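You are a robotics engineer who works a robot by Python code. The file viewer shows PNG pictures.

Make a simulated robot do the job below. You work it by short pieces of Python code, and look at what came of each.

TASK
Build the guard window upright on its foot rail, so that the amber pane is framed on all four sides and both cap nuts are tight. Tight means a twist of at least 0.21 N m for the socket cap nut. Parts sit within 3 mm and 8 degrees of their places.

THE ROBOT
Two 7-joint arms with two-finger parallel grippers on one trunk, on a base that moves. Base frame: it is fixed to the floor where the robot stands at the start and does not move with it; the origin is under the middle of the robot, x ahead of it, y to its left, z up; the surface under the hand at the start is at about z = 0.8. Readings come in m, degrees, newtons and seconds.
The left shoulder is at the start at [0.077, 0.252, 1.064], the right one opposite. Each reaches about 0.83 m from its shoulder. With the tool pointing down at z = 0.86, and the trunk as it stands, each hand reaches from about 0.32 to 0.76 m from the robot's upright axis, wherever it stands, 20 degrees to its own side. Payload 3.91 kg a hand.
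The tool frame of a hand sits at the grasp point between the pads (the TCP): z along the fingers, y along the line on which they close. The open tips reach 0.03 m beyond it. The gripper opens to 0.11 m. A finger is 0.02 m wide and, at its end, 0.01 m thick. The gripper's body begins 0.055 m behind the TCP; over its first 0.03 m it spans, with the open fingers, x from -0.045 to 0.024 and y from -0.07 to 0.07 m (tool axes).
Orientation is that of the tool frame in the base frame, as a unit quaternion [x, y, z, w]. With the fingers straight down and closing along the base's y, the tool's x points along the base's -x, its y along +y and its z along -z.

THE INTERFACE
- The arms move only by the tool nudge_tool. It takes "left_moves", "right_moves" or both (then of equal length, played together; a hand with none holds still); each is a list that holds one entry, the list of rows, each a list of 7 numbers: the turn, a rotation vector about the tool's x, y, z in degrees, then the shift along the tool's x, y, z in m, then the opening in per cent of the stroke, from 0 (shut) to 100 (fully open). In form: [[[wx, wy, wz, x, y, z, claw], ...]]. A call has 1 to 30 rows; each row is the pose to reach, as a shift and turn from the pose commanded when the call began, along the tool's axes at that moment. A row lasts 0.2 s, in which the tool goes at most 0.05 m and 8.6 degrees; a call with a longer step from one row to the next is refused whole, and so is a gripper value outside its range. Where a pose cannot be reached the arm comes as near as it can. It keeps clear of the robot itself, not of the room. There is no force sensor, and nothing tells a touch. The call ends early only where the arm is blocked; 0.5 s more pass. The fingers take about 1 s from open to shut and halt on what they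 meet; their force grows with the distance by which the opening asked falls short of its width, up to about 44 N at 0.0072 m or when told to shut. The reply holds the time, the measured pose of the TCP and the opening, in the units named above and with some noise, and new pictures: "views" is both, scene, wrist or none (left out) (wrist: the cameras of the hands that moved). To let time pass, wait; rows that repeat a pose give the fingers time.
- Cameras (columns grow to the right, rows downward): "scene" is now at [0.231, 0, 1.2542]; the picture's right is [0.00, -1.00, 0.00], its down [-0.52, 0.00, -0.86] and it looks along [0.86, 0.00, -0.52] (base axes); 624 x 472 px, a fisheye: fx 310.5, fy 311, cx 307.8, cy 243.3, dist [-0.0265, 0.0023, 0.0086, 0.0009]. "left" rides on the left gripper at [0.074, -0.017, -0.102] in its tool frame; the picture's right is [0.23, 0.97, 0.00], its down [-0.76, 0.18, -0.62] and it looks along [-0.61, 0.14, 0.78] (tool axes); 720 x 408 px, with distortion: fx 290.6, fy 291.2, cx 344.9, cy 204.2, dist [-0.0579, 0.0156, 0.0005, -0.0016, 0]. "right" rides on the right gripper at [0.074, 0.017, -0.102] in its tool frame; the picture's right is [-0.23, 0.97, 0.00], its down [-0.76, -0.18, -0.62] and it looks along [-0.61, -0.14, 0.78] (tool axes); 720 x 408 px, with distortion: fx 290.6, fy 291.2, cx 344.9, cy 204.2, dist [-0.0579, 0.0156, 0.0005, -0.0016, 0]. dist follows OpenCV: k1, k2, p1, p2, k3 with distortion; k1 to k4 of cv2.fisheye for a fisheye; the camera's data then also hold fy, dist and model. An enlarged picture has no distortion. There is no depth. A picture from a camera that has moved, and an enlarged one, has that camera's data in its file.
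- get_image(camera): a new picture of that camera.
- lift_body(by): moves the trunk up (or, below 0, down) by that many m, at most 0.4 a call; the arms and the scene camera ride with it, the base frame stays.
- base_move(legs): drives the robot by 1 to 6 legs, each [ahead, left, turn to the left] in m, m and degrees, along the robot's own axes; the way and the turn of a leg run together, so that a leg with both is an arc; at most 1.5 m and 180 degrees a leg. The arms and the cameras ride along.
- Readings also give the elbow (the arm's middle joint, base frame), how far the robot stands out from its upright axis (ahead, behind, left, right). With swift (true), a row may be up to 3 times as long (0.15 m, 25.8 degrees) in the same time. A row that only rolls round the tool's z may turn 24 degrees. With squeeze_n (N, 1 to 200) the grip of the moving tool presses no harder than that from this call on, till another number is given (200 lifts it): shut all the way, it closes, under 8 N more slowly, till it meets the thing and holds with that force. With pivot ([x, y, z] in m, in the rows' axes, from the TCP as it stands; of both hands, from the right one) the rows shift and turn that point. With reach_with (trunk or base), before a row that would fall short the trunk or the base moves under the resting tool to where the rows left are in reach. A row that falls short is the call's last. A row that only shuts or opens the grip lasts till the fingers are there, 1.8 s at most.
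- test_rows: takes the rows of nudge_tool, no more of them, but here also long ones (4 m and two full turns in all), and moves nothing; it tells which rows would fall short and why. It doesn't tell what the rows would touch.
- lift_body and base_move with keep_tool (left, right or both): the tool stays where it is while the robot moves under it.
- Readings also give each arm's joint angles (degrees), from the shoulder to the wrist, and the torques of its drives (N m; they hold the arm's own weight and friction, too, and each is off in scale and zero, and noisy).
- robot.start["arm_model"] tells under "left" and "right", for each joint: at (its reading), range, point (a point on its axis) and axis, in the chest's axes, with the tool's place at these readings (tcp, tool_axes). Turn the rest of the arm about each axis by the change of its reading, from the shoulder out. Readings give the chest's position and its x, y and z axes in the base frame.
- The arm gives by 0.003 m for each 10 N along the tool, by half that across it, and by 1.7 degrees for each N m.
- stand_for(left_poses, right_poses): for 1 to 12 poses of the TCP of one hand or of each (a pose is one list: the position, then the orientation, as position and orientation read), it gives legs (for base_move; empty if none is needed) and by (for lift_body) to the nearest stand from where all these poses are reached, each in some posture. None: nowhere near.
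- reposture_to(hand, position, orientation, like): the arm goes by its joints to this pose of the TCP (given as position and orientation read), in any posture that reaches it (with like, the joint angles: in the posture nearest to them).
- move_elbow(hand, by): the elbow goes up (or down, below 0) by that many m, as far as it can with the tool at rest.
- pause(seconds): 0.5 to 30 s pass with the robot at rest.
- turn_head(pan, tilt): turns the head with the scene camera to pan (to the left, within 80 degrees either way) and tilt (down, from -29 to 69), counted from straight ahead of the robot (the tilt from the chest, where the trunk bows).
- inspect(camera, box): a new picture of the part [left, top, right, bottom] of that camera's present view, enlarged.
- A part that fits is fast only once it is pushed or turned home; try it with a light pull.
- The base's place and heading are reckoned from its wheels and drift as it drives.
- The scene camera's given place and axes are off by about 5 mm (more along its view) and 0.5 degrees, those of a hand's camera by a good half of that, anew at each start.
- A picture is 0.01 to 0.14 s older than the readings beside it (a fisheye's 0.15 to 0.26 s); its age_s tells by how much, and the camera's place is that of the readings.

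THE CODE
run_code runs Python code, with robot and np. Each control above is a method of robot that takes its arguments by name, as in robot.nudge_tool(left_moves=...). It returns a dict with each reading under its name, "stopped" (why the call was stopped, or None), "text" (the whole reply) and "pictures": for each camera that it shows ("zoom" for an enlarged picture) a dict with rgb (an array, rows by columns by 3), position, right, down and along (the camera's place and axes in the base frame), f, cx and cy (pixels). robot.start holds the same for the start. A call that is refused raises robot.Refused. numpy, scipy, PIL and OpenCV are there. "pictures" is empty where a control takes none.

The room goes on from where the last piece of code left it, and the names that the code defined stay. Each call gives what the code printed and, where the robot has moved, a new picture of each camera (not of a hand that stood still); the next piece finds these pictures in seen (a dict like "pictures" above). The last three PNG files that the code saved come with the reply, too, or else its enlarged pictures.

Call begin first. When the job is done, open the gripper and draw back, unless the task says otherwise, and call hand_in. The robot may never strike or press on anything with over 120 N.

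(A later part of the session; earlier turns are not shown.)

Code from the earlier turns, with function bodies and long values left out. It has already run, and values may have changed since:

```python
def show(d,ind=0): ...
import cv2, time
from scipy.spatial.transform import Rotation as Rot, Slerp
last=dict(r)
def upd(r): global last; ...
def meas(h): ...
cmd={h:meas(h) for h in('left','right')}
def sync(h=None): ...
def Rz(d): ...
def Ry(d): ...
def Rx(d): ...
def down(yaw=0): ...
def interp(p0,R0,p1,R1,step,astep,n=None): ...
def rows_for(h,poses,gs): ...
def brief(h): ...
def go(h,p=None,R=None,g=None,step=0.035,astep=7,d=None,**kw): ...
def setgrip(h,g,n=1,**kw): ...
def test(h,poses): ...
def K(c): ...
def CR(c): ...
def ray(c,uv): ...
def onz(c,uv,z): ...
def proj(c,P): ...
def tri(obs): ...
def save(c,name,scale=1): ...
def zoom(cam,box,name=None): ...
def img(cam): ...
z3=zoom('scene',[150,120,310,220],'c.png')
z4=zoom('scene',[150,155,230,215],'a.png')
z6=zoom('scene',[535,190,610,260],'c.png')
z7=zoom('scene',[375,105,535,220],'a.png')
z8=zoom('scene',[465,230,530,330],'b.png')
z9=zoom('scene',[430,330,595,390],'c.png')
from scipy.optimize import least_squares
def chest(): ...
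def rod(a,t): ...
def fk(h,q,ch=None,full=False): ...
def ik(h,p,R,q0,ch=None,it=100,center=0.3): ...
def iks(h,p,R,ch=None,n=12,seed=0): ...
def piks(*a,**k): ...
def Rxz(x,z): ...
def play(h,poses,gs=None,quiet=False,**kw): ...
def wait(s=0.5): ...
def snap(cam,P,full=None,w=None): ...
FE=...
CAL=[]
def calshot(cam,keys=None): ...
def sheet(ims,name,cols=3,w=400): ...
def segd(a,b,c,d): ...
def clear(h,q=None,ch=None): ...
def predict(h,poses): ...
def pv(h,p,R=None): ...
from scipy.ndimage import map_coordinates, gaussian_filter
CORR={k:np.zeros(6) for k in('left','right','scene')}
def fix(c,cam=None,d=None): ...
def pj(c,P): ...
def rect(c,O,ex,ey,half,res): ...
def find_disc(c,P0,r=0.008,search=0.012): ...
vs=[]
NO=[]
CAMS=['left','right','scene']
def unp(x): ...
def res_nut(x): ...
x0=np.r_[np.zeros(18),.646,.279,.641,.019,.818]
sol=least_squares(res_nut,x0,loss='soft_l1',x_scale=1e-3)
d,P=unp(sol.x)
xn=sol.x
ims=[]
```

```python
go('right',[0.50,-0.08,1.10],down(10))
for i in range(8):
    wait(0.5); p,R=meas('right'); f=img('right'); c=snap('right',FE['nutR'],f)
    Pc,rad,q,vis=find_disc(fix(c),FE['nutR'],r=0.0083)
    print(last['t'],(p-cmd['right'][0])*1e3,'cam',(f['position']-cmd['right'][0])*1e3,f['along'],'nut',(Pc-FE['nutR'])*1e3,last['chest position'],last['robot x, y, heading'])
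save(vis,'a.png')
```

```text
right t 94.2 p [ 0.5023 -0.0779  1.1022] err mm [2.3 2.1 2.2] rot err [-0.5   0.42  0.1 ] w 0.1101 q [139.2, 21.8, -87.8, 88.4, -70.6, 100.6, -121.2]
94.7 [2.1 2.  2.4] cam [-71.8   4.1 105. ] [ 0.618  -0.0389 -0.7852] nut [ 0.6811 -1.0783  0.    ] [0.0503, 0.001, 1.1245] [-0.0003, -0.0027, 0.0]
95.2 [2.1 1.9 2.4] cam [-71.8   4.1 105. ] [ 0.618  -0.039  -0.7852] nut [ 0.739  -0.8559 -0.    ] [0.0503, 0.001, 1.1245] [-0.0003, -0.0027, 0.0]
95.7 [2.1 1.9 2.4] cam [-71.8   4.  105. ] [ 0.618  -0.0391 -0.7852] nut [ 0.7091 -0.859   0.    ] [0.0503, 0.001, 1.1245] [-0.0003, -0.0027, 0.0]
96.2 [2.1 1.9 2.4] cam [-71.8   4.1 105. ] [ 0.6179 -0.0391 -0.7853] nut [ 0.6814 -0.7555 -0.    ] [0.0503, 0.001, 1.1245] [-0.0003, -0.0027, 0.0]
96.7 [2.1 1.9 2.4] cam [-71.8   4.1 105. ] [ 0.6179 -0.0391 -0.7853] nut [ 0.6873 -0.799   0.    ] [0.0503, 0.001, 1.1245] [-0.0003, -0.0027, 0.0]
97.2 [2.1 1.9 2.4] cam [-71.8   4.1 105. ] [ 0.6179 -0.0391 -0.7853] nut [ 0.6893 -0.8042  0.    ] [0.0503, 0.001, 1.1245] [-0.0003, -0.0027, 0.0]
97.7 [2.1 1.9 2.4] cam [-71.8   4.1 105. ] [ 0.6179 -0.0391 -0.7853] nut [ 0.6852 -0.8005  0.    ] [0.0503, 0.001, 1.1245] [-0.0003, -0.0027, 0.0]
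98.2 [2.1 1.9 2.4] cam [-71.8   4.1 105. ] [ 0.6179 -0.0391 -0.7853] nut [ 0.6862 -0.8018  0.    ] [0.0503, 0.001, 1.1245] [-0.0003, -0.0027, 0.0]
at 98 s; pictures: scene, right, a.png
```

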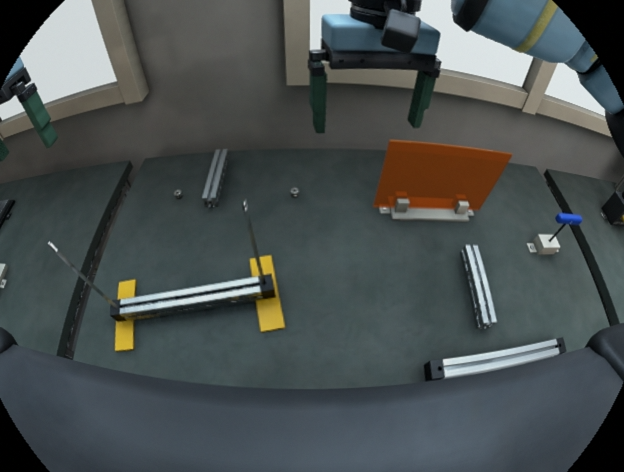

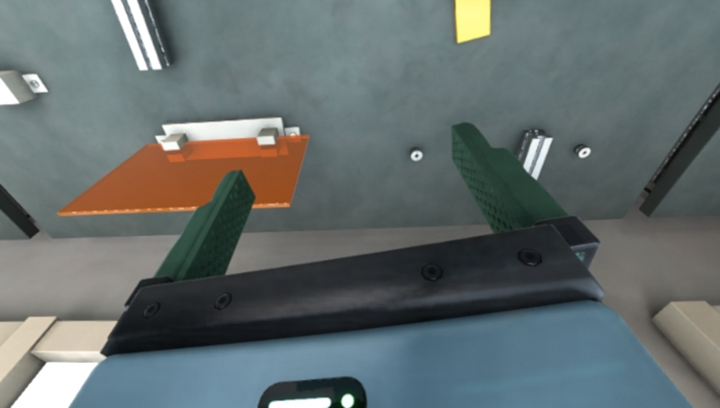

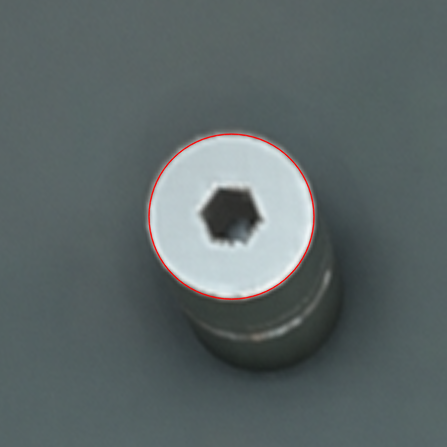

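```python
p0,R0=cmd['right']; ref=None
for dv in [(0,0,0),(0.02,0,0),(-0.02,0,0),(0,0.02,0),(0,-0.02,0),(0,0,0.02),(0,0,-0.02),(0,0,0.002),(0,0,0)]:
    play('right',[(p0+np.array(dv),R0)]*2+[(p0,R0)],quiet=True); wait(0.8)
    p,R=meas('right'); f=img('right'); c=zoom('right',[356,120,476,188]); c['cam']='right'
    if ref is None: ref=c
    Pc=find_disc(fix(c),FE['nutR'],r=0.0083)[0]
    c2=dict(ref); c2['rgb']=c['rgb']; Pd=find_disc(fix(c2),FE['nutR'],r=0.0083)[0]
    Pf,Rf=fk('right',last['right_joint angles'])
    print(dv,'read',np.round((p-p0)*1e3,1),np.round(np.degrees(Rot.from_matrix(R@R0.T).as_rotvec()),2),'fk',np.round((Pf-p0)*1e3,1),'cam',np.round((f['position']-ref['position'])*1e3,1),np.round((f['along']-ref['along'])*1e3,1),'nut(rep)',np.round((Pc-FE['nutR'])[:2]*1e3,1),'nut(fixed)',np.round((Pd-FE['nutR'])[:2]*1e3,1))
save(vis,'a.png',0.2)
```

```text
(0, 0, 0) read [2.1 1.9 2.4] [-0.49  0.3   0.1 ] fk [1.2 1.8 1.9] cam [0. 0. 0.] [0. 0. 0.] nut(rep) [ 0.7 -0.8] nut(fixed) [ 0.7 -0.8]
(0.02, 0, 0) read [ 0.5 -0.3  1.5] [-0.26  0.32 -0.02] fk [1.8 0.2 0.4] cam [-0.9  0.1 -1.6] [-0.8 -0.9 -0.5] nut(rep) [-0.3  0.2] nut(fixed) [2.  0.9]
(-0.02, 0, 0) read [-0.5  1.2 -0.1] [-0.37  0.31 -0.02] fk [ 1.1  0.8 -0.2] cam [-1.3  0.4 -1.7] [-0.8  0.  -0.5] nut(rep) [0.8 0.1] nut(fixed) [3.5 0.1]
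(0, 0.02, 0) read [ 0.6 -0.7 -0.8] [-0.37  0.31 -0.02] fk [ 1.2 -1.  -0.2] cam [-1.6 -0.4 -2.5] [-1.1 -0.7 -0.7] nut(rep) [-0.2  0.2] nut(fixed) [3.4 1.6]
(0, -0.02, 0) read [-1.3 -2.5  0.7] [-0.37  0.31 -0.02] fk [-1.3  1.  -0.7] cam [-3.3 -1.5 -1.5] [-1.5  2.  -1.2] nut(rep) [-1.2  0.7] nut(fixed) [4.1 1.8]
(0, 0, 0.02) read [-0.1  0.2 -1.4] [-0.37  0.31 -0.02] fk [-0.4  1.8 -0.5] cam [-2.  0. -2.] [-1.1 -0.2 -0.8] nut(rep) [-0.3 -0.3] nut(fixed) [3.6 0.4]
(0, 0, -0.02) read [-0.8  0.9  1.3] [-0.37  0.31 -0.02] fk [-1.6  0.4  0.4] cam [-2.7 -0.4 -1.6] [-1.2 -0.3 -0.8] nut(rep) [ 0.5 -0.5] nut(fixed) [4.7 0.5]
(0, 0, 0.002) read [-0.3 -0.5  0.5] [-0.37  0.31 -0.02] fk [-1.  -0.4 -0.3] cam [-3.8 -1.9 -2. ] [ 0.7 -0.4  0.7] nut(rep) [ 0.  -0.8] nut(fixed) [4.4 1.7]
(0, 0, 0) read [-0.3 -0.5  0.5] [-0.37  0.31 -0.02] fk [-1.  -0.4 -0.3] cam [-3.8 -1.8 -2. ] [ 0.7 -0.4  0.7] nut(rep) [ 0.1 -0.8] nut(fixed) [4.4 1.6]
at 114 s; pictures: scene, a.png
```

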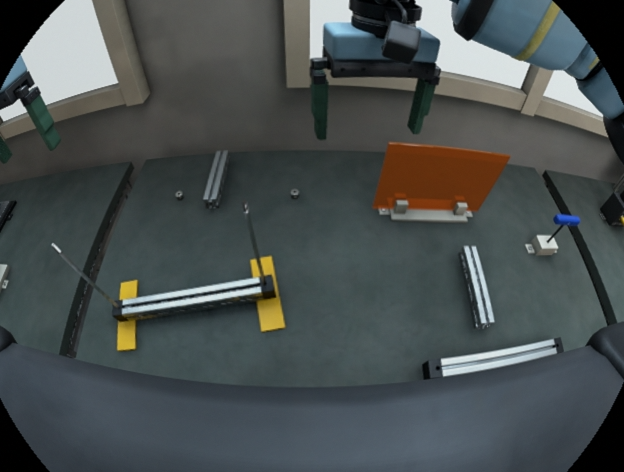

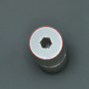

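```python
def selfmask(cam):
    m=np.ones((408,720),np.uint8)
    if cam=='left':
        cv2.fillPoly(m,[np.array([(0,235),(55,205),(100,190),(160,132),(205,105),(237,108),(237,160),(195,220),(455,252),(428,190),(445,158),(470,160),(505,200),(550,278),(610,355),(660,408),(0,408)])],0)
    else:
        cv2.fillPoly(m,[np.array([(60,408),(95,345),(120,285),(150,270),(190,205),(230,163),(250,166),(262,200),(238,265),(485,228),(445,160),(445,118),(475,116),(515,147),(565,210),(605,225),(615,290),(720,390),(720,408)])],0)
    return m
def ortho(c,z=0.8,res=0.001):
    a=np.arange(0.22,0.80,res); b=np.arange(-0.62,0.42,res); A,B=np.meshgrid(a,b,indexing='ij'); P=np.stack([A,B,0*A+z],-1)
    X=(P.reshape(-1,3)-c['position'])@CR(c); ok=(X[:,2]>0.05)&(np.abs(X[:,0]/X[:,2])<1.6)&(np.abs(X[:,1]/X[:,2])<1.2)
    n=X[:,:2]/np.maximum(X[:,2:],.05); r2=(n**2).sum(1); k=c['dist']
    if c['model']=='fisheye':
        rr=np.sqrt(r2)+1e-9; th=np.arctan(rr); nd=n*(th*(1+k[0]*th**2+k[1]*th**4+k[2]*th**6+k[3]*th**8)/rr)[:,None]
    else:
        x,y=n.T; s=1+k[0]*r2+k[1]*r2**2; nd=np.c_[x*s+2*k[2]*x*y+k[3]*(r2+2*x*x),y*s+k[2]*(r2+2*y*y)+2*k[3]*x*y]
    u=(nd*[c['f'],c['fy']]+[c['cx'],c['cy']]).reshape(A.shape+(2,)).astype(np.float32)
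    im=cv2.remap(c['rgb'].astype(np.float32),u[...,0],u[...,1],cv2.INTER_LINEAR)
    m0=selfmask(c['cam']) if c['cam']!='scene' else np.ones(c['rgb'].shape[:2],np.uint8)
    m=cv2.remap(m0,u[...,0],u[...,1],cv2.INTER_NEAREST)*ok.reshape(A.shape)
    return im,m,P
ims=[]
for n in(3,11,20,13):
    im,m,P=ortho(fix(CAL[n]['full'])); g=np.log(im.mean(2)+1); hp=gaussian_filter(g,1.5)-gaussian_filter(g,10)
    ims.append(np.dstack([np.clip(128+hp*4000,0,255)*m]*3).astype(np.uint8)[::-1,::-1][:,:650])
sheet(ims,'a.png',2,500)
```

```text
at 114 s; pictures: a.png
```

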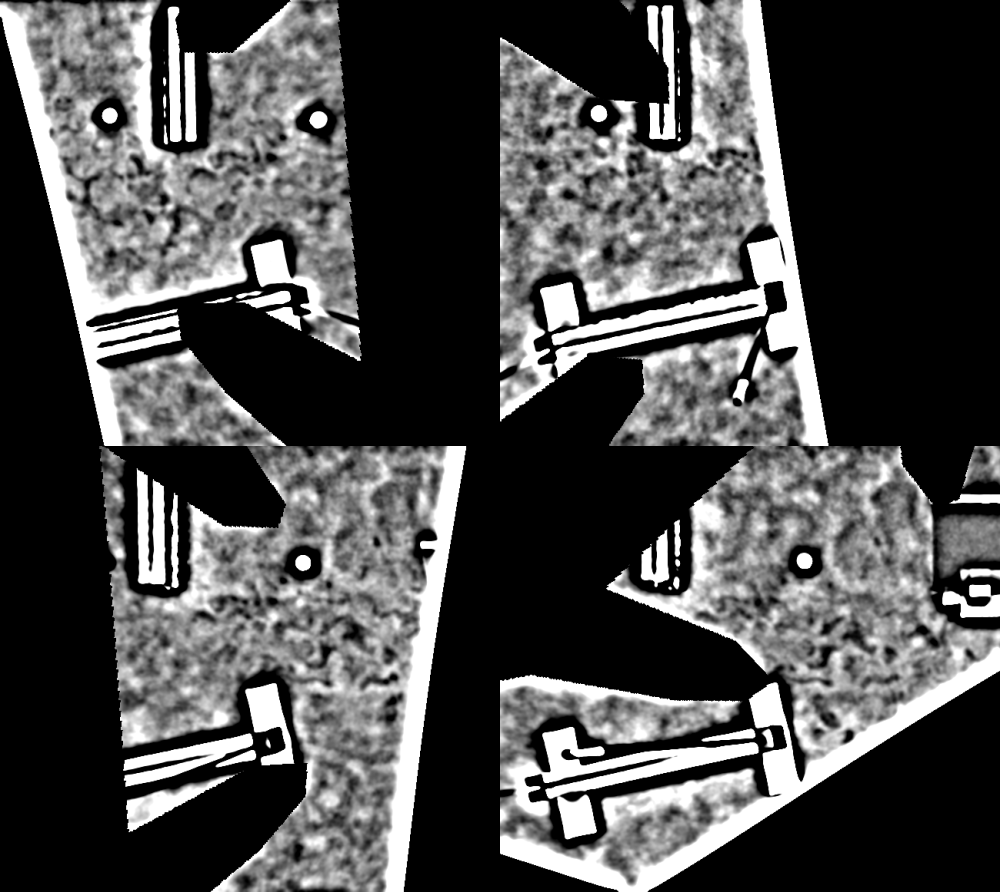

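```python
def foot_edges(fp):
    # fp: cx,cy,yaw,half spacing,L,W,ztop ; returns list of (key, A, B, outward normal)
    cx,cy,yaw,hs,L,W,zt=fp; ex=np.array([np.cos(yaw),np.sin(yaw),0]); ey=np.array([-ex[1],ex[0],0]); out=[]
    for key,s in(('footL',1),('footR',-1)):
        C=np.array([cx,cy,zt])+ey*hs*s
        for sx in(1,-1):
            out.append((key,C+sx*ex*L/2-ey*(W/2-.004),C+sx*ex*L/2+ey*(W/2-.004),sx*ex))
            for sy in(1,-1): out.append((key,C+sy*ey*W/2+sx*ex*0.04,C+sy*ey*W/2+sx*ex*(L/2-.004),sy*ey))
    return out
def yellow(c):
    I=c['rgb'].astype(np.float32); return gaussian_filter((I[...,0]+I[...,1])/2-I[...,2],0.7)
def get_edges(fp,d,dn,srch):
    EO=[]
    for n,e in enumerate(CAL):
        for j,(key,A,B,N) in enumerate(foot_edges(fp)):
            if key not in e['z']: continue
            c=e['z'][key]; cf=fix(c,d=d[c['cam']]+dn[n])
            if (cf['position']-A)@N>-0.005: continue
            if 'Y' not in c: c['Y']=yellow(c)
            t=np.arange(-srch,srch,0.0001); pts=[]
            for s in np.linspace(0,1,9):
                u=pj(cf,A+(B-A)*s+t[:,None]*N)
                if u.min()<2 or u[:,0].max()>c['Y'].shape[1]-3 or u[:,1].max()>c['Y'].shape[0]-3: continue
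                v=map_coordinates(c['Y'],[u[:,1],u[:,0]],order=1)
                if v[:5].mean()<70 or abs(v[-5:].mean())>22 : continue
                gcol=map_coordinates(c['rgb'][...,0].astype(float),[u[-3:,1],u[-3:,0]],order=1).mean()
                if not 55<gcol<170: continue
                m=(v[:5].mean()+v[-5:].mean())/2; i=np.argmax(v<m); pts.append(u[i-1]+(u[i]-u[i-1])*(v[i-1]-m)/(v[i-1]-v[i]))
            if len(pts)>=6:
                pts=np.array(pts); mu=pts.mean(0); U,S,Vt=np.linalg.svd(pts-mu)
                if S[1]<1.2: EO.append((n,j,c,mu))
    return EO
NS=len(CAL)
def unp2(x):
    d,P=unp(x[:23]); return d,P,x[23:30],x[30:].reshape(NS,6)
def res2(x):
    d,P,fp,dn=unp2(x); r=[]; E=foot_edges(fp)
    for n,k,c,u in NO:
        r+=list((pj(fix(c,d=d[c['cam']]+dn[n]),P[k])-u)/c['f']/0.0005)
    for n,j,c,u in EO:
        a,b=pj(fix(c,d=d[c['cam']]+dn[n]),np.array(E[j][1:3])); t=(b-a)/np.linalg.norm(b-a)
        r.append(((u-a)@[-t[1],t[0]])/c['f']/0.0007)
    for k in CAMS:
        s=1 if k=='scene' else .6
        r+=list(d[k][:3]/(0.005*s))+list(d[k][3:]/(np.radians(.5)*s))
    r+=list((dn/np.r_[[0.0006]*3,[0.0015]*3]).ravel())
    return np.array(r)
x=np.r_[xn,0.388,0.196,np.radians(12.4),0.141,0.14,0.04,0.805,np.zeros(6*NS)]
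for srch in(0.005,0.003):
    d,P,fp,dn=unp2(x); EO=get_edges(fp,d,dn,srch)
    sol=least_squares(res2,x,loss='soft_l1',x_scale=1e-3,max_nfev=12); x=sol.x; d,P,fp,dn=unp2(x)
    print(len(EO),fp,np.degrees(fp[2]),P)
    for k in CAMS: print(k,d[k][:3]*1e3,np.degrees(d[k][3:]))
    print('rms nut',sol.fun[:2*len(NO)].std(),'edge',sol.fun[2*len(NO):2*len(NO)+len(EO)].std(),'shot',dn.std(0)*1e3)
print('sd',np.sqrt(np.diag(np.linalg.inv(sol.jac.T@sol.jac)))[:30]*1e3)
```

```text
47 [0.3887 0.198  0.2161 0.1392 0.1401 0.0401 0.8044] 12.378908916027887 {'nutL': array([0.6473, 0.2806, 0.8142]), 'nutR': array([0.6426, 0.0186, 0.8142])}
left [-0.7706  1.5797  1.2468] [ 0.0912  0.3298 -0.2832]
right [ 1.1303 -2.7042 -3.8396] [ 0.0365 -0.2703 -0.1974]
scene [ 6.2017  3.846  -5.1082] [-0.3284  0.198   0.0555]
rms nut 1.0106449886909334 edge 1.0224335807287805 shot [0.4456 0.4391 0.217  0.2443 0.2551 0.1236]
62 [0.3893 0.195  0.2158 0.1357 0.1402 0.0403 0.8046] 12.362210958515417 {'nutL': array([0.647 , 0.2808, 0.8147]), 'nutR': array([0.6426, 0.0188, 0.8147])}
left [1.379  0.6587 1.1358] [-0.0379  0.1072 -0.4464]
right [-0.1085 -1.7557 -4.0631] [ 0.1298 -0.1014 -0.2027]
scene [ 6.8461  3.6628 -4.8616] [-0.3016  0.1042  0.0111]
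rms nut 0.2203012810107765 edge 0.23155067174258637 shot [0.4754 0.3115 0.3735 0.7803 0.6641 0.5801]
code20:56: RuntimeWarning: invalid value encountered in sqrt
  print('sd',np.sqrt(np.diag(np.linalg.inv(sol.jac.T@sol.jac)))[:30]*1e3)
sd [0.8697 0.8854 0.9019 1.4289 1.7889 1.4938 0.4918 0.9396 0.9505 1.8954 1.2833 1.481  1.3078 2.3837 1.6077 3.7884 2.2814 1.857  0.4844 0.4999 0.3304
 0.3008 1.1605    nan    nan 1.66      nan 0.3606 0.2678 1.1811]
at 114 s; pictures: none, as the robot has not moved
```

```python
d,P,fp,dn=unp2(x); EO=get_edges(fp,d,dn,0.002)
def res3(x):
    r=res2(x); n=2*len(NO)+len(EO); r[:n]*=2.5; return r
sol=least_squares(res3,x,x_scale=1e-3,max_nfev=10); x=sol.x; d,P,fp,dn=unp2(x)
print(len(EO),fp,np.degrees(fp[2]),P)
for k in CAMS: print(k,d[k][:3]*1e3,np.degrees(d[k][3:]))
print('rms nut',sol.fun[:2*len(NO)].std(),'edge',sol.fun[2*len(NO):2*len(NO)+len(EO)].std(),'shot',dn.std(0)*1e3)
print('sd',np.sqrt(np.diag(np.linalg.inv(sol.jac.T@sol.jac)))[:30]*1e3)
CORR.update({k:v.copy() for k,v in d.items()}); FE.update(P); DN=dn.copy(); FP=fp.copy()
def cs(n,k): 
    c=CAL[n]['full'] if k=='full' else CAL[n]['z'][k]
    return fix(c,d=CORR[c['cam']]+DN[n])
# nominal mounts
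MOUNT={}
for h in('left','right'):
    E=[e for e in CAL if e['cam']==h]
    MOUNT[h]=(np.mean([e['tool'][1].T@(e['full']['position']-e['tool'][0]) for e in E],0),Rot.from_matrix([e['tool'][1].T@CR(e['full']) for e in E]).mean().as_matrix()); print(h,MOUNT[h])
sheet([CAL[1]['z']['footR'],CAL[1]['z']['footL'],CAL[16]['z']['footR'],CAL[25]['z']['footL']],'a.png',2,720)
```

```text
74 [0.3893 0.1945 0.216  0.1353 0.1402 0.0402 0.8047] 12.377309079154625 {'nutL': array([0.6469, 0.2808, 0.8146]), 'nutR': array([0.6427, 0.0188, 0.8146])}
left [1.5407 0.9323 1.0889] [-0.0049  0.0985 -0.4762]
right [-0.1017 -1.4643 -4.2264] [ 0.1625 -0.0933 -0.2193]
scene [ 6.964   3.1369 -5.2548] [-0.3527  0.1005 -0.0104]
rms nut 0.223857248484447 edge 0.3412709556951938 shot [0.4698 0.3516 0.4564 0.8189 0.7736 0.6806]
sd [0.4705 0.5789 0.6922 0.7424 1.0799 1.0829 0.3039 0.6261 0.7116 1.0004 0.9238 1.1113 0.7511 1.2172 1.0205 1.9547 1.458  1.4879 0.37   0.3743 0.2616
 0.2349 0.9093 0.3245 0.3107 1.2426 0.1969 0.2228 0.1166 0.9115]
left (array([ 0.0735, -0.0175, -0.1018]), array([[ 0.2274, -0.7619, -0.6065],
       [ 0.9738,  0.1776,  0.142 ],
       [-0.0005, -0.6229,  0.7823]]))
right (array([ 0.0735,  0.0169, -0.1027]), array([[-0.2273, -0.7616, -0.6069],
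       [ 0.9738, -0.1776, -0.1418],
       [ 0.0002, -0.6232,  0.782 ]]))
at 114 s; pictures: a.png
```

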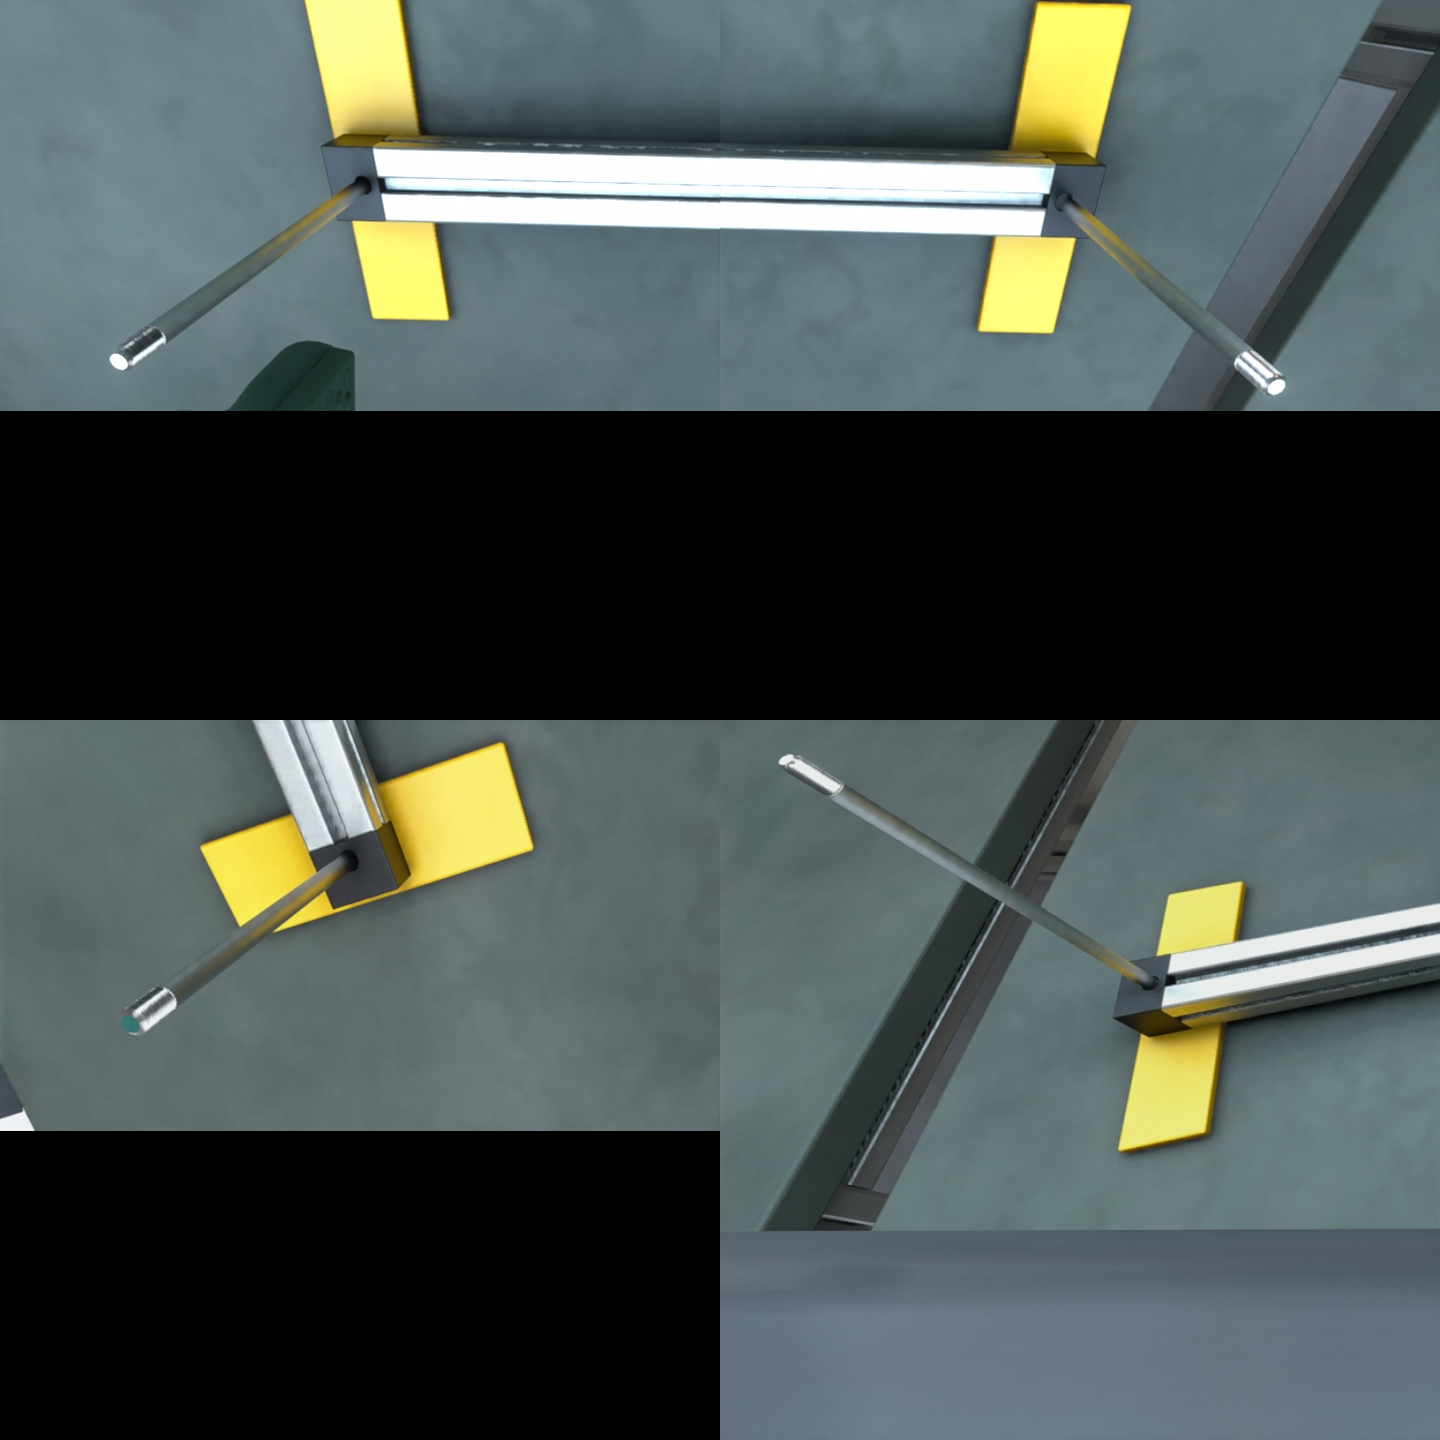

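```python
s=624/720
TR=tri([(cs(1,'footR'),(118.5,361)),(cs(11,'footR'),(588.5,267.5)),(cs(16,'footR'),(130,303))]); print('tipR',TR)
TL=tri([(cs(1,'footL'),(556.5,387)),(cs(25,'footL'),(66*s,41*s))]); print('tipL',TL)
print('baseR',tri([(cs(1,'footR'),(363,185)),(cs(11,'footR'),(367,121)),(cs(16,'footR'),(349,140))]))
print('baseL',tri([(cs(1,'footL'),(342,202)),(cs(25,'footL'),(431*s,262*s))]))
print('blockR corners',tri([(cs(1,'footR'),(322,146)),(cs(11,'footR'),(409,76)),(cs(16,'footR'),(334,189))]),tri([(cs(1,'footR'),(338,219.5)),(cs(11,'footR'),(335,81)),(cs(16,'footR'),(397,169))]))
F=lambda c:fix(c,'scene')
for n,c,uv,z in [('post1 near top',z4,[(362,329),(465,330)],.83),('post1 near bot',z4,[(392,402),(494,401)],.80),('post1 far top',z3,[(263,205),(311,205)],.83),
 ('post2',z8,[(138,37),(230,39),(331,532),(448,535)],.83),('rail',z9,[(73,274),(490,274),(44,251),(57,301),(497,251)],.83),('pane bot',z7,[(13,457),(367,457)],.806),('key hole',z6,[(204,357)],.83)]:
    print(n,onz(F(c),uv,z))
print(np.linalg.norm(TR[0]-TL[0]))
# end face of post 1
c=F(z4); P=onz(c,[(362,329),(465,330)],.83); im,_=rect(c,P.mean(0)-[0,0,.015],[0,-1,0],[0,0,-1],0.02,0.0001); 
c=F(z9); im2,_=rect(c,onz(c,(73,274),.83),[0,-1,0],[-1,0,0],0.02,0.0001)
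c=cs(11,'footR'); dv=TR[0]-c['position']; e1=np.cross(dv,[0,0,1]); e1/=np.linalg.norm(e1); im3,_=rect(c,TR[0],e1,[0,0,-1],0.02,0.0001)
save(np.hstack([im,im2,im3]),'a.png')
```

```text
tipR (array([0.4181, 0.0625, 1.033 ]), [array([0.1, 0.2]), array([-0.3, -0.5]), array([-0.8, -0.2])])
tipL (array([0.3611, 0.3292, 1.0296]), [array([ 1.1, -0.6]), array([ 0.9, -0.4])])
baseR (array([0.4182, 0.0625, 0.8358]), [array([-0.3, -0.2]), array([-0.3,  0.2]), array([-0.1, -0.2])])
baseL (array([0.3607, 0.3259, 0.8354]), [array([-0.1,  0.1]), array([-0.1,  0.1])])
blockR corners (array([0.4071, 0.0451, 0.8349]), [array([-0.7, -0.2]), array([-0.8, -0.4]), array([-1. , -0.8])]) (array([0.4355, 0.0512, 0.8354]), [array([-0.9, -0.5]), array([-0.5,  0.2]), array([-0.1, -0.8])])
post1 near top [[0.6104 0.2081 0.83  ]
 [0.61   0.1787 0.83  ]]
post1 near bot [[0.6108 0.2089 0.8   ]
 [0.6112 0.1786 0.8   ]]
post1 far top [[0.7694 0.2123 0.83  ]
 [0.7695 0.1824 0.83  ]]
post2 [[ 0.4935 -0.3101  0.83  ]
 [ 0.4927 -0.3391  0.83  ]
 [ 0.3345 -0.3034  0.83  ]
 [ 0.3337 -0.3334  0.83  ]]
rail [[ 0.2683 -0.2078  0.83  ]
 [ 0.2682 -0.4773  0.83  ]
 [ 0.2822 -0.1931  0.83  ]
 [ 0.2529 -0.1928  0.83  ]
 [ 0.282  -0.4923  0.83  ]]
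pane bot [[ 0.6047 -0.1424  0.806 ]
 [ 0.6049 -0.3969  0.806 ]]
key hole [ 0.5058 -0.5588  0.83  ]
0.2728022373482894
at 114 s; pictures: a.png
```

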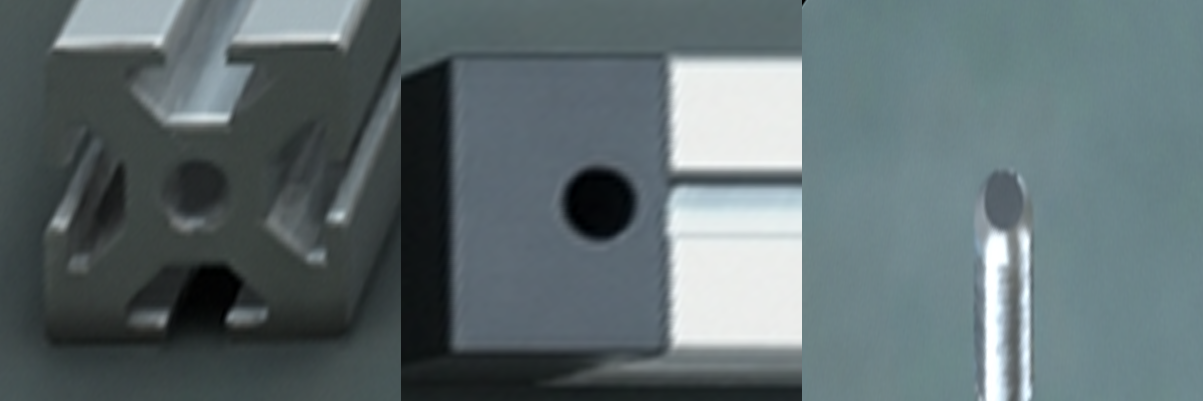

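```python
YAW=12.35; EX=Rz(YAW)@np.array([1.,0,0]); EY=Rz(YAW)@np.array([0,1.,0]); EZ=np.array([0,0,1.])
RODR=np.array([0.4182,0.0625,1.033]); RODL=RODR+EY*0.27
OBS={'rodR':(RODR*[1,1,0]+[0,0,.8],RODR),'rodL':(RODL*[1,1,0]+[0,0,.8],RODL)}
def box_edges(C,R,size):
    h=np.array(size)/2; V=np.array([[i,j,k] for i in(-1,1) for j in(-1,1) for k in(-1,1)])*h
    return [(C+R@V[a],C+R@V[b]) for a in range(8) for b in range(a+1,8) if bin(a^b).count('1')==1]
def draw(c,edges,col=(255,0,0),im=None,scale=1):
    if im is None: im=cv2.resize(c['rgb'],None,fx=scale,fy=scale,interpolation=cv2.INTER_CUBIC) if scale!=1 else c['rgb'].copy()
    for A,B in edges:
        P=A+(B-A)*np.linspace(0,1,12)[:,None]
        if ((P-c['position'])@c['along']).min()<0.01: continue
        u=(pj(c,P)+0.5)*scale-0.5
        if np.abs(u).max()<2e4: cv2.polylines(im,[np.round(u*16).astype(np.int32)],False,col,1,cv2.LINE_AA,4)
    return im
def look(cam):
    f=img(cam); f['cam']=cam; return fix(f)
def lz(cam,P,w=None):
    f=img(cam); f['cam']=cam; ff=fix(f); u=proj(ff,P); H,W=f['rgb'].shape[:2]
    w=w or (120 if cam!='scene' else 100); hh=w*408/720 if cam!='scene' else w
    x0=np.clip(u[0]-w/2,0,W-w); y0=np.clip(u[1]-hh/2,0,H-hh)
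    c=zoom(cam,[x0,y0,x0+w,y0+hh]); c['cam']=cam; return fix(c)
P2=np.array([0.4136,-0.3215,0.815]); Y2=-2.2
go('right',[0.4136,-0.3215,1.05],down(Y2),g=60)
go('right',[0.4136,-0.3215,0.90]); wait()
c=look('right'); save(draw(c,box_edges(P2,Rz(Y2),[.16,.03,.03]),scale=1.6),'a.png')
```

```text
right t 116.0 p [ 0.4089 -0.3202  1.0503] err mm [-4.7  1.3  0.3] rot err [-0.23  0.12  0.14] w 0.0662 q [136.5, 67.4, -88.5, 120.7, -74.5, 102.2, -122.8]
right t 117.4 p [ 0.409  -0.325   0.9001] err mm [-4.6 -3.5  0.1] rot err [-0.34  0.12  0.14] w 0.0662 q [119.3, 70.2, -98.0, 124.4, -93.5, 84.6, -123.4]
at 118 s; pictures: scene, right, a.png
```

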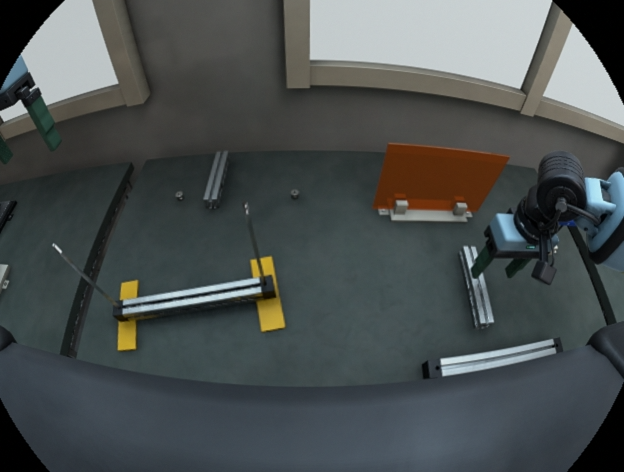

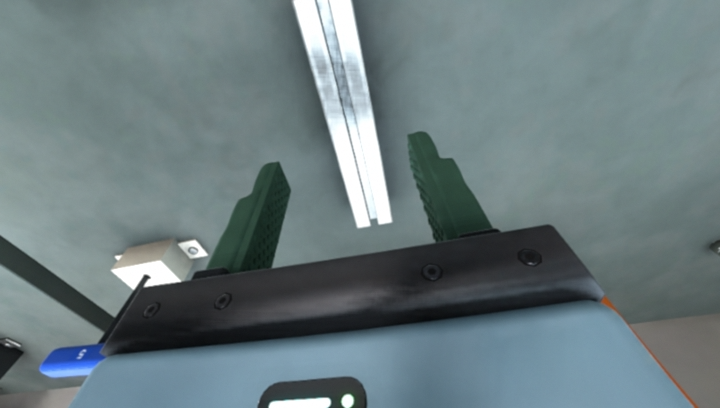

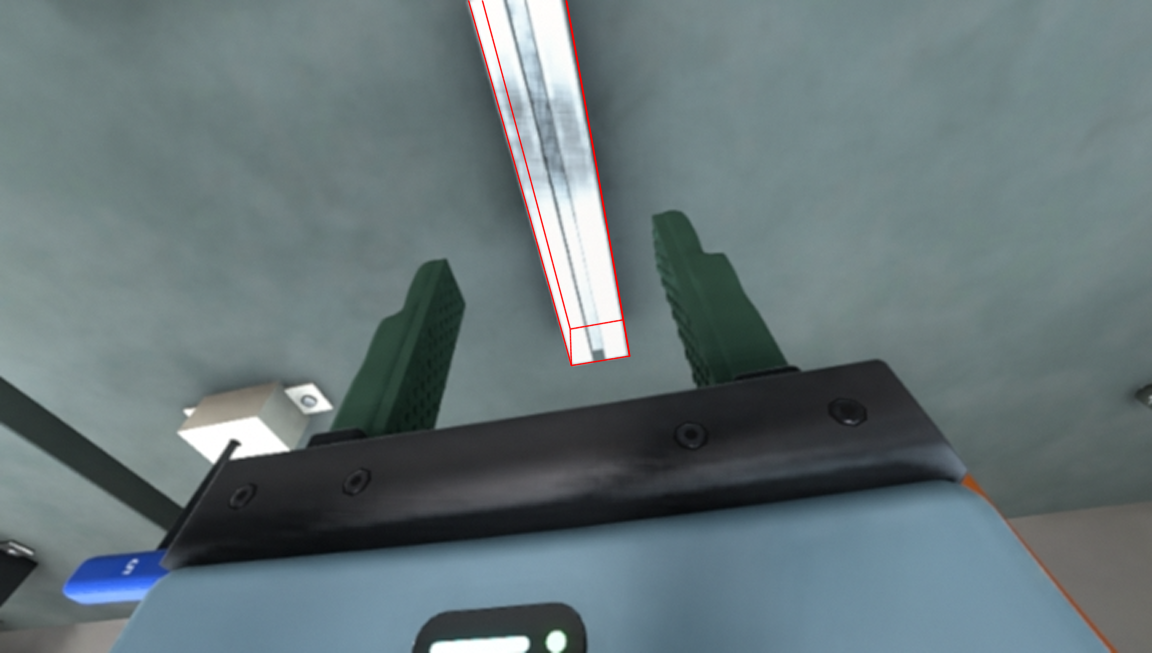

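```python
MOUNT['left']=(np.array([0.0735,-0.0172,-0.1022]),MOUNT['left'][1]); MOUNT['right']=(np.array([0.0735,0.0172,-0.1022]),MOUNT['right'][1])
def toolof(c):
    raw=c.get('raw',c); h=c['cam']; U,_,Vt=np.linalg.svd(CR(raw)); R=U@Vt@MOUNT[h][1].T
    return np.array(raw['position'])-R@MOUNT[h][0],R
def est(h):
    f=img(h); f['cam']=h; p,R=toolof(f); pm,_=meas(h)
    return 0.8*p+0.2*pm,R
def resync(h): cmd[h]=est(h)
def goto(h,p=None,R=None,tol=0.0008,n=2,**kw):
    p=cmd[h][0].copy() if p is None else np.array(p,float); R=cmd[h][1] if R is None else R
    for i in range(n+1):
        r=go(h,p,R,quiet=True,**kw)
        if r.get('bad'): return False
        wait(0.5); resync(h); e=cmd[h][0]-p; er=np.degrees(Rot.from_matrix(cmd[h][1]@R.T).as_rotvec())
        if np.linalg.norm(e)<tol and np.linalg.norm(er)<0.2: break
    print(h,'at',cmd[h][0],'err',np.round(e*1e3,1),np.round(er,2),'w',last[h+'_gripper_width'],'q',last[h+'_joint angles'],'clear',clear(h)[0]); return True
resync('right')
goto('right',[0.4136,-0.3215,0.875],down(Y2))
goto('right',[0.4136,-0.3215,0.836],down(Y2),step=0.015)
c=look('right'); save(draw(c,box_edges(P2,Rz(Y2),[.16,.03,.03])),'a.png')
```

```text
right at [ 0.413  -0.3197  0.8761] err [-0.6  1.8  1.1] [-0.13 -0.2  -0.05] w 0.0662 q [116.2, 68.6, -99.0, 123.4, -96.7, 81.5, -122.4] clear 0.322
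right at [ 0.4132 -0.3212  0.8358] err [-0.4  0.3 -0.2] [ 0.09 -0.22 -0.42] w 0.0662 q [114.1, 67.7, -103.7, 121.5, -100.7, 75.8, -122.1] clear 0.325
at 125 s; pictures: scene, right, a.png
```

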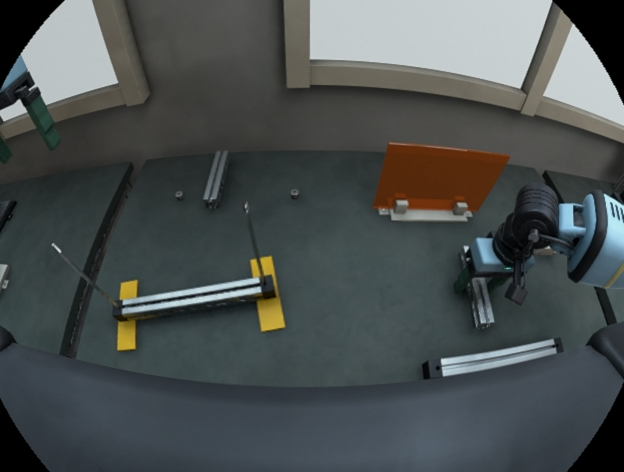

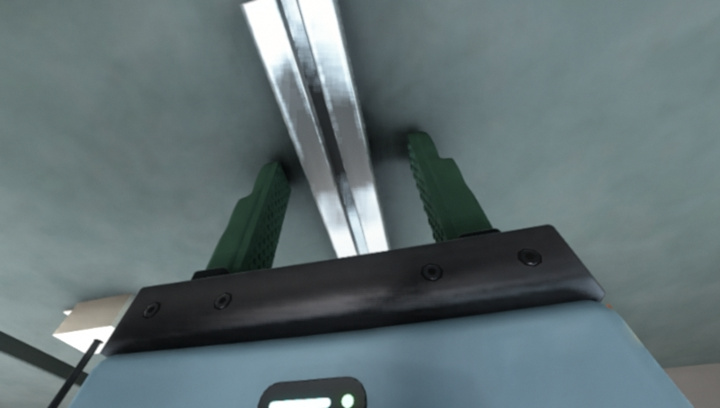

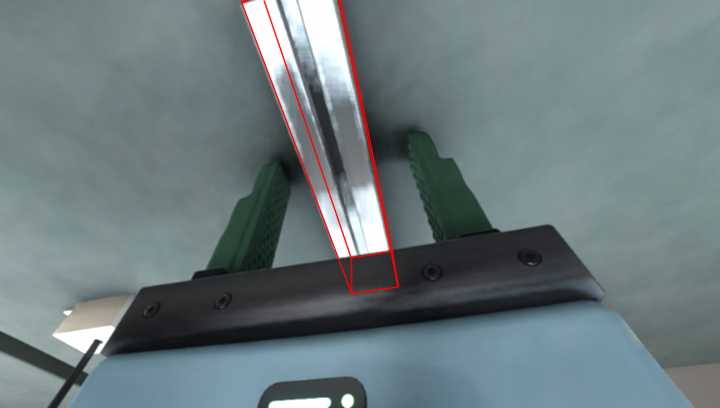

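```python
setgrip('right',0,squeeze_n=15); setgrip('right',0,n=3,squeeze_n=200); wait()
pg,Rg=est('right'); print(pg)
POST_T=(Rg.T@(P2-pg),Rg.T@Rz(Y2)); print(POST_T)
go('right',d=[0,0,0.03],step=0.01); go('right',[0.42,-0.25,1.05]); wait()
c=look('right'); p,R=toolof(c); save(draw(c,box_edges(p+R@POST_T[0],R@POST_T[1],[.16,.03,.03]),scale=1.5),'a.png')
RH=Rxz(EZ,EY)
pv('right',[0.42,-0.2,1.12],down(-90+YAW))
```

```text
right t 127.4 p [ 0.4127 -0.321   0.835 ] err mm [-0.5  0.2 -0.8] rot err [ 0.02 -0.01  0.1 ] w 0.0301 q [114.1, 67.6, -103.7, 121.5, -100.7, 75.8, -122.1]
right t 128.1 p [ 0.4127 -0.3209  0.835 ] err mm [-0.5  0.3 -0.8] rot err [-0.09  0.11  0.09] w 0.0295 q [114.1, 67.6, -103.7, 121.5, -100.7, 75.9, -122.0]
[ 0.4132 -0.3213  0.8358]
(array([-0.0003, -0.0002,  0.0208]), array([[-1.    ,  0.0071, -0.0038],
       [ 0.0071,  1.    ,  0.0006],
       [ 0.0038,  0.0005, -1.    ]]))
right t 129.6 p [ 0.4122 -0.3216  0.8653] err mm [-1.  -0.4 -0.5] rot err [-0.09  0.11  0.09] w 0.0295 q [116.8, 68.7, -101.1, 123.1, -97.3, 79.7, -122.4]
right t 131.4 p [ 0.4199 -0.2494  1.0525] err mm [-0.1  0.6  2.5] rot err [ 0.02 -0.01  0.1 ] w 0.0295 q [135.9, 56.3, -88.7, 120.1, -73.3, 98.7, -112.3]
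(((np.float64(0.262), 'hand', 'rodR'), np.float64(0.0), 15), array([147.,  46., -91., 113., -64., 100., -33.]), np.float64(0.0), 15)
every row is in reach
at 132 s; pictures: scene, right, a.png
```

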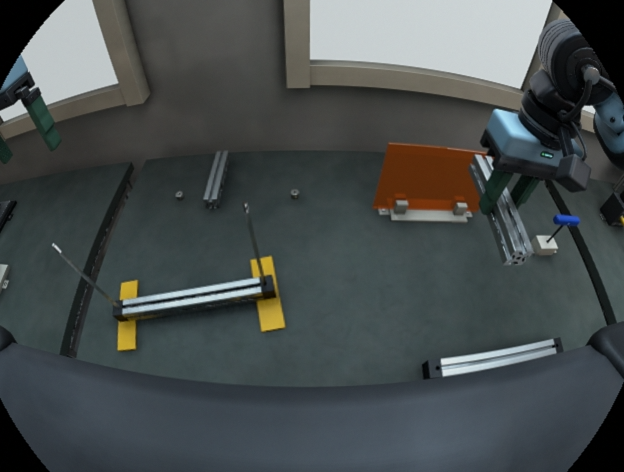

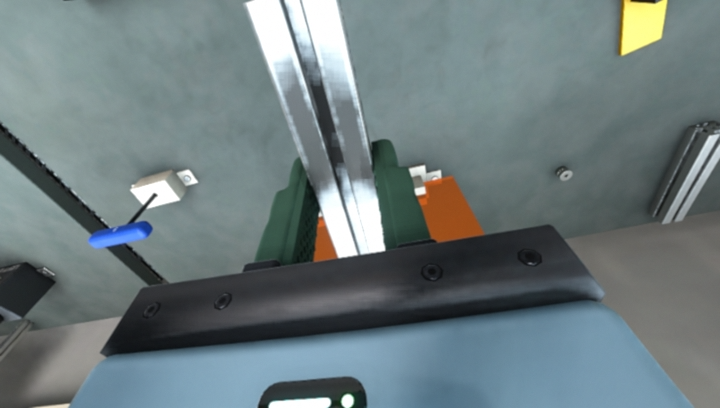

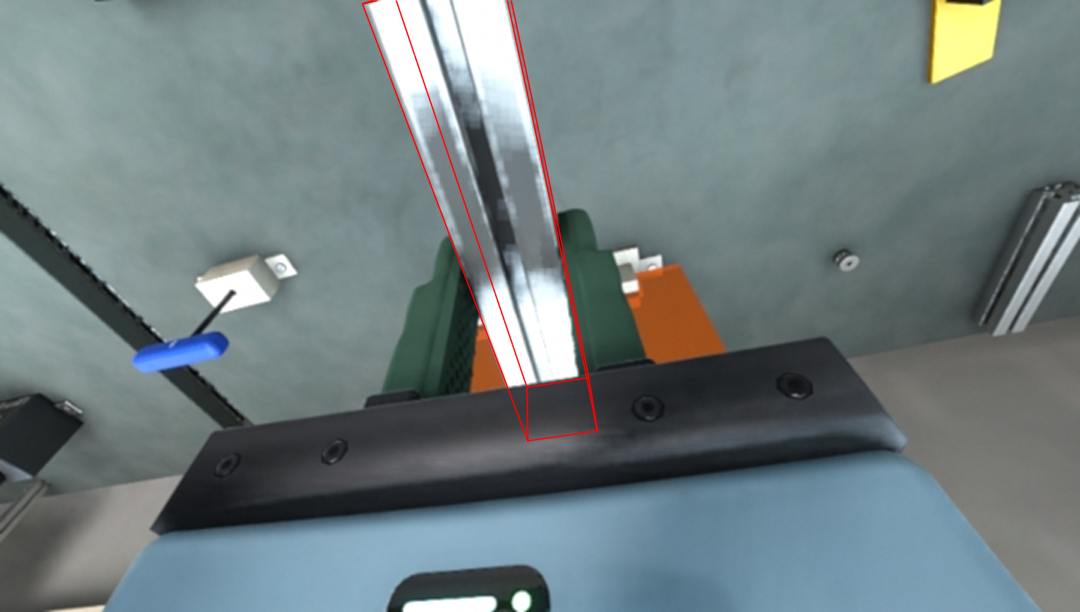

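```python
go('right',[0.44,-0.2,1.10],down(-90+YAW))
pv('right',[0.44,-0.08,1.13],RH)
go('right',[0.44,-0.08,1.13],RH,astep=6)
goto('right',RODR-EY*0.0208+[0,0,0.08+0.018],RH,step=0.02)
print(last['right_elbow'])
```

```text
right t 134.5 p [ 0.4416 -0.1988  1.1001] err mm [1.6 1.2 0.1] rot err [-0.09  0.07 -0.01] w 0.0295 q [144.3, 45.1, -92.7, 110.9, -66.8, 98.2, -35.3]
(((np.float64(0.198), 'hand', 'rodR'), np.float64(0.0), 33), array([ 99.,  52., -65., 111., -20.,  48., -72.]), np.float64(0.0), 21)
every row is in reach
right t 138.0 p [ 0.4401 -0.0784  1.1302] err mm [0.1 1.6 0.2] rot err [0.28 0.09 0.1 ] w 0.0295 q [102.3, 51.9, -67.9, 110.3, -16.9, 47.7, -73.7]
right at [0.4231 0.0422 1.1313] err [0.5 0.  0.3] [ 0.11  0.03 -0.43] w 0.0295 q [106.8, 36.1, -75.0, 111.7, -24.9, 29.9, -67.7] clear 0.092
[0.3507, -0.4248, 1.0753]
at 142 s; pictures: scene, right
```

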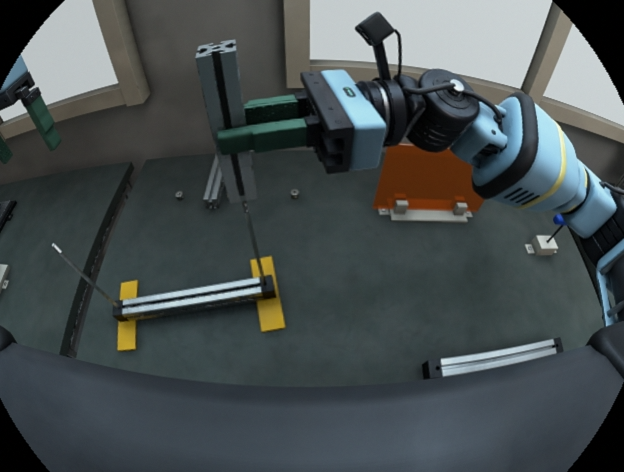

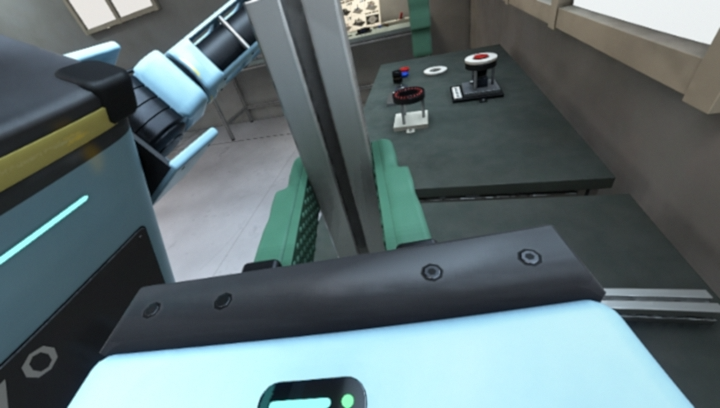

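```python
RO=Rx(-60)@down(-90)
print(predict('left',interp(*cmd['left'],np.array([0.47,0.3,1.15]),down(-90),0.04,8)))
go('left',[0.47,0.3,1.15],down(-90))
pv('left',[0.45,0.19,1.11],RO)
go('left',[0.45,0.19,1.11],RO); wait(); print(clear('left'))
def post_pose(h):
    p,R=est(h); return p+R@POST_T[0],R@POST_T[1]
def rod_edges(T,c,L=0.06,r=0.003):
    dv=T-c['position']; e1=np.cross(dv,EZ); e1/=np.linalg.norm(e1)
    return [(T+s*r*e1,T+s*r*e1-EZ*L) for s in(1,-1)]+[(T-r*e1,T+r*e1)]
C,Rp=post_pose('right'); print(C,Rp)
ca=lz('scene',RODR+[0,0,0.03],130); cb=lz('left',RODR+[0,0,0.03],260)
save(draw(ca,box_edges(C,Rp,[.16,.03,.03])+rod_edges(RODR,ca)),'a.png'); save(draw(cb,box_edges(C,Rp,[.16,.03,.03])+rod_edges(RODR,cb)),'b.png')
```

```text
(((np.float64(0.175), 'hand', 'rodL'), np.float64(0.0), 2), array([ 142.,   53.,  -85.,   99.,  110., -111.,  -39.]), np.float64(0.0), 2)
left t 145.4 p [0.4711 0.3007 1.1506] err mm [1.1 0.7 0.6] rot err [-0.32 -0.16 -0.16] w 0.1099 q [145.3, 53.2, -88.2, 99.0, 110.9, -109.9, -40.3]
(((np.float64(0.107), 'hand', 'rodL'), np.float64(0.0), 25), array([117.,  67., -74., 113., 139., -61., -50.]), np.float64(0.0), 10)
every row is in reach
left t 147.7 p [0.45   0.188  1.1087] err mm [ 0.  -2.  -1.3] rot err [-0.2   0.19  0.17] w 0.1099 q [117.7, 67.1, -76.4, 112.7, 139.3, -59.7, -51.1]
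(np.float64(0.108), 'hand', 'rodL')
[0.4186 0.0624 1.131 ] [[ 0.0056  0.9783  0.2073]
 [ 0.0073  0.2072 -0.9783]
 [-1.      0.007  -0.0059]]
at 148 s; pictures: scene, left, a.png, b.png
```

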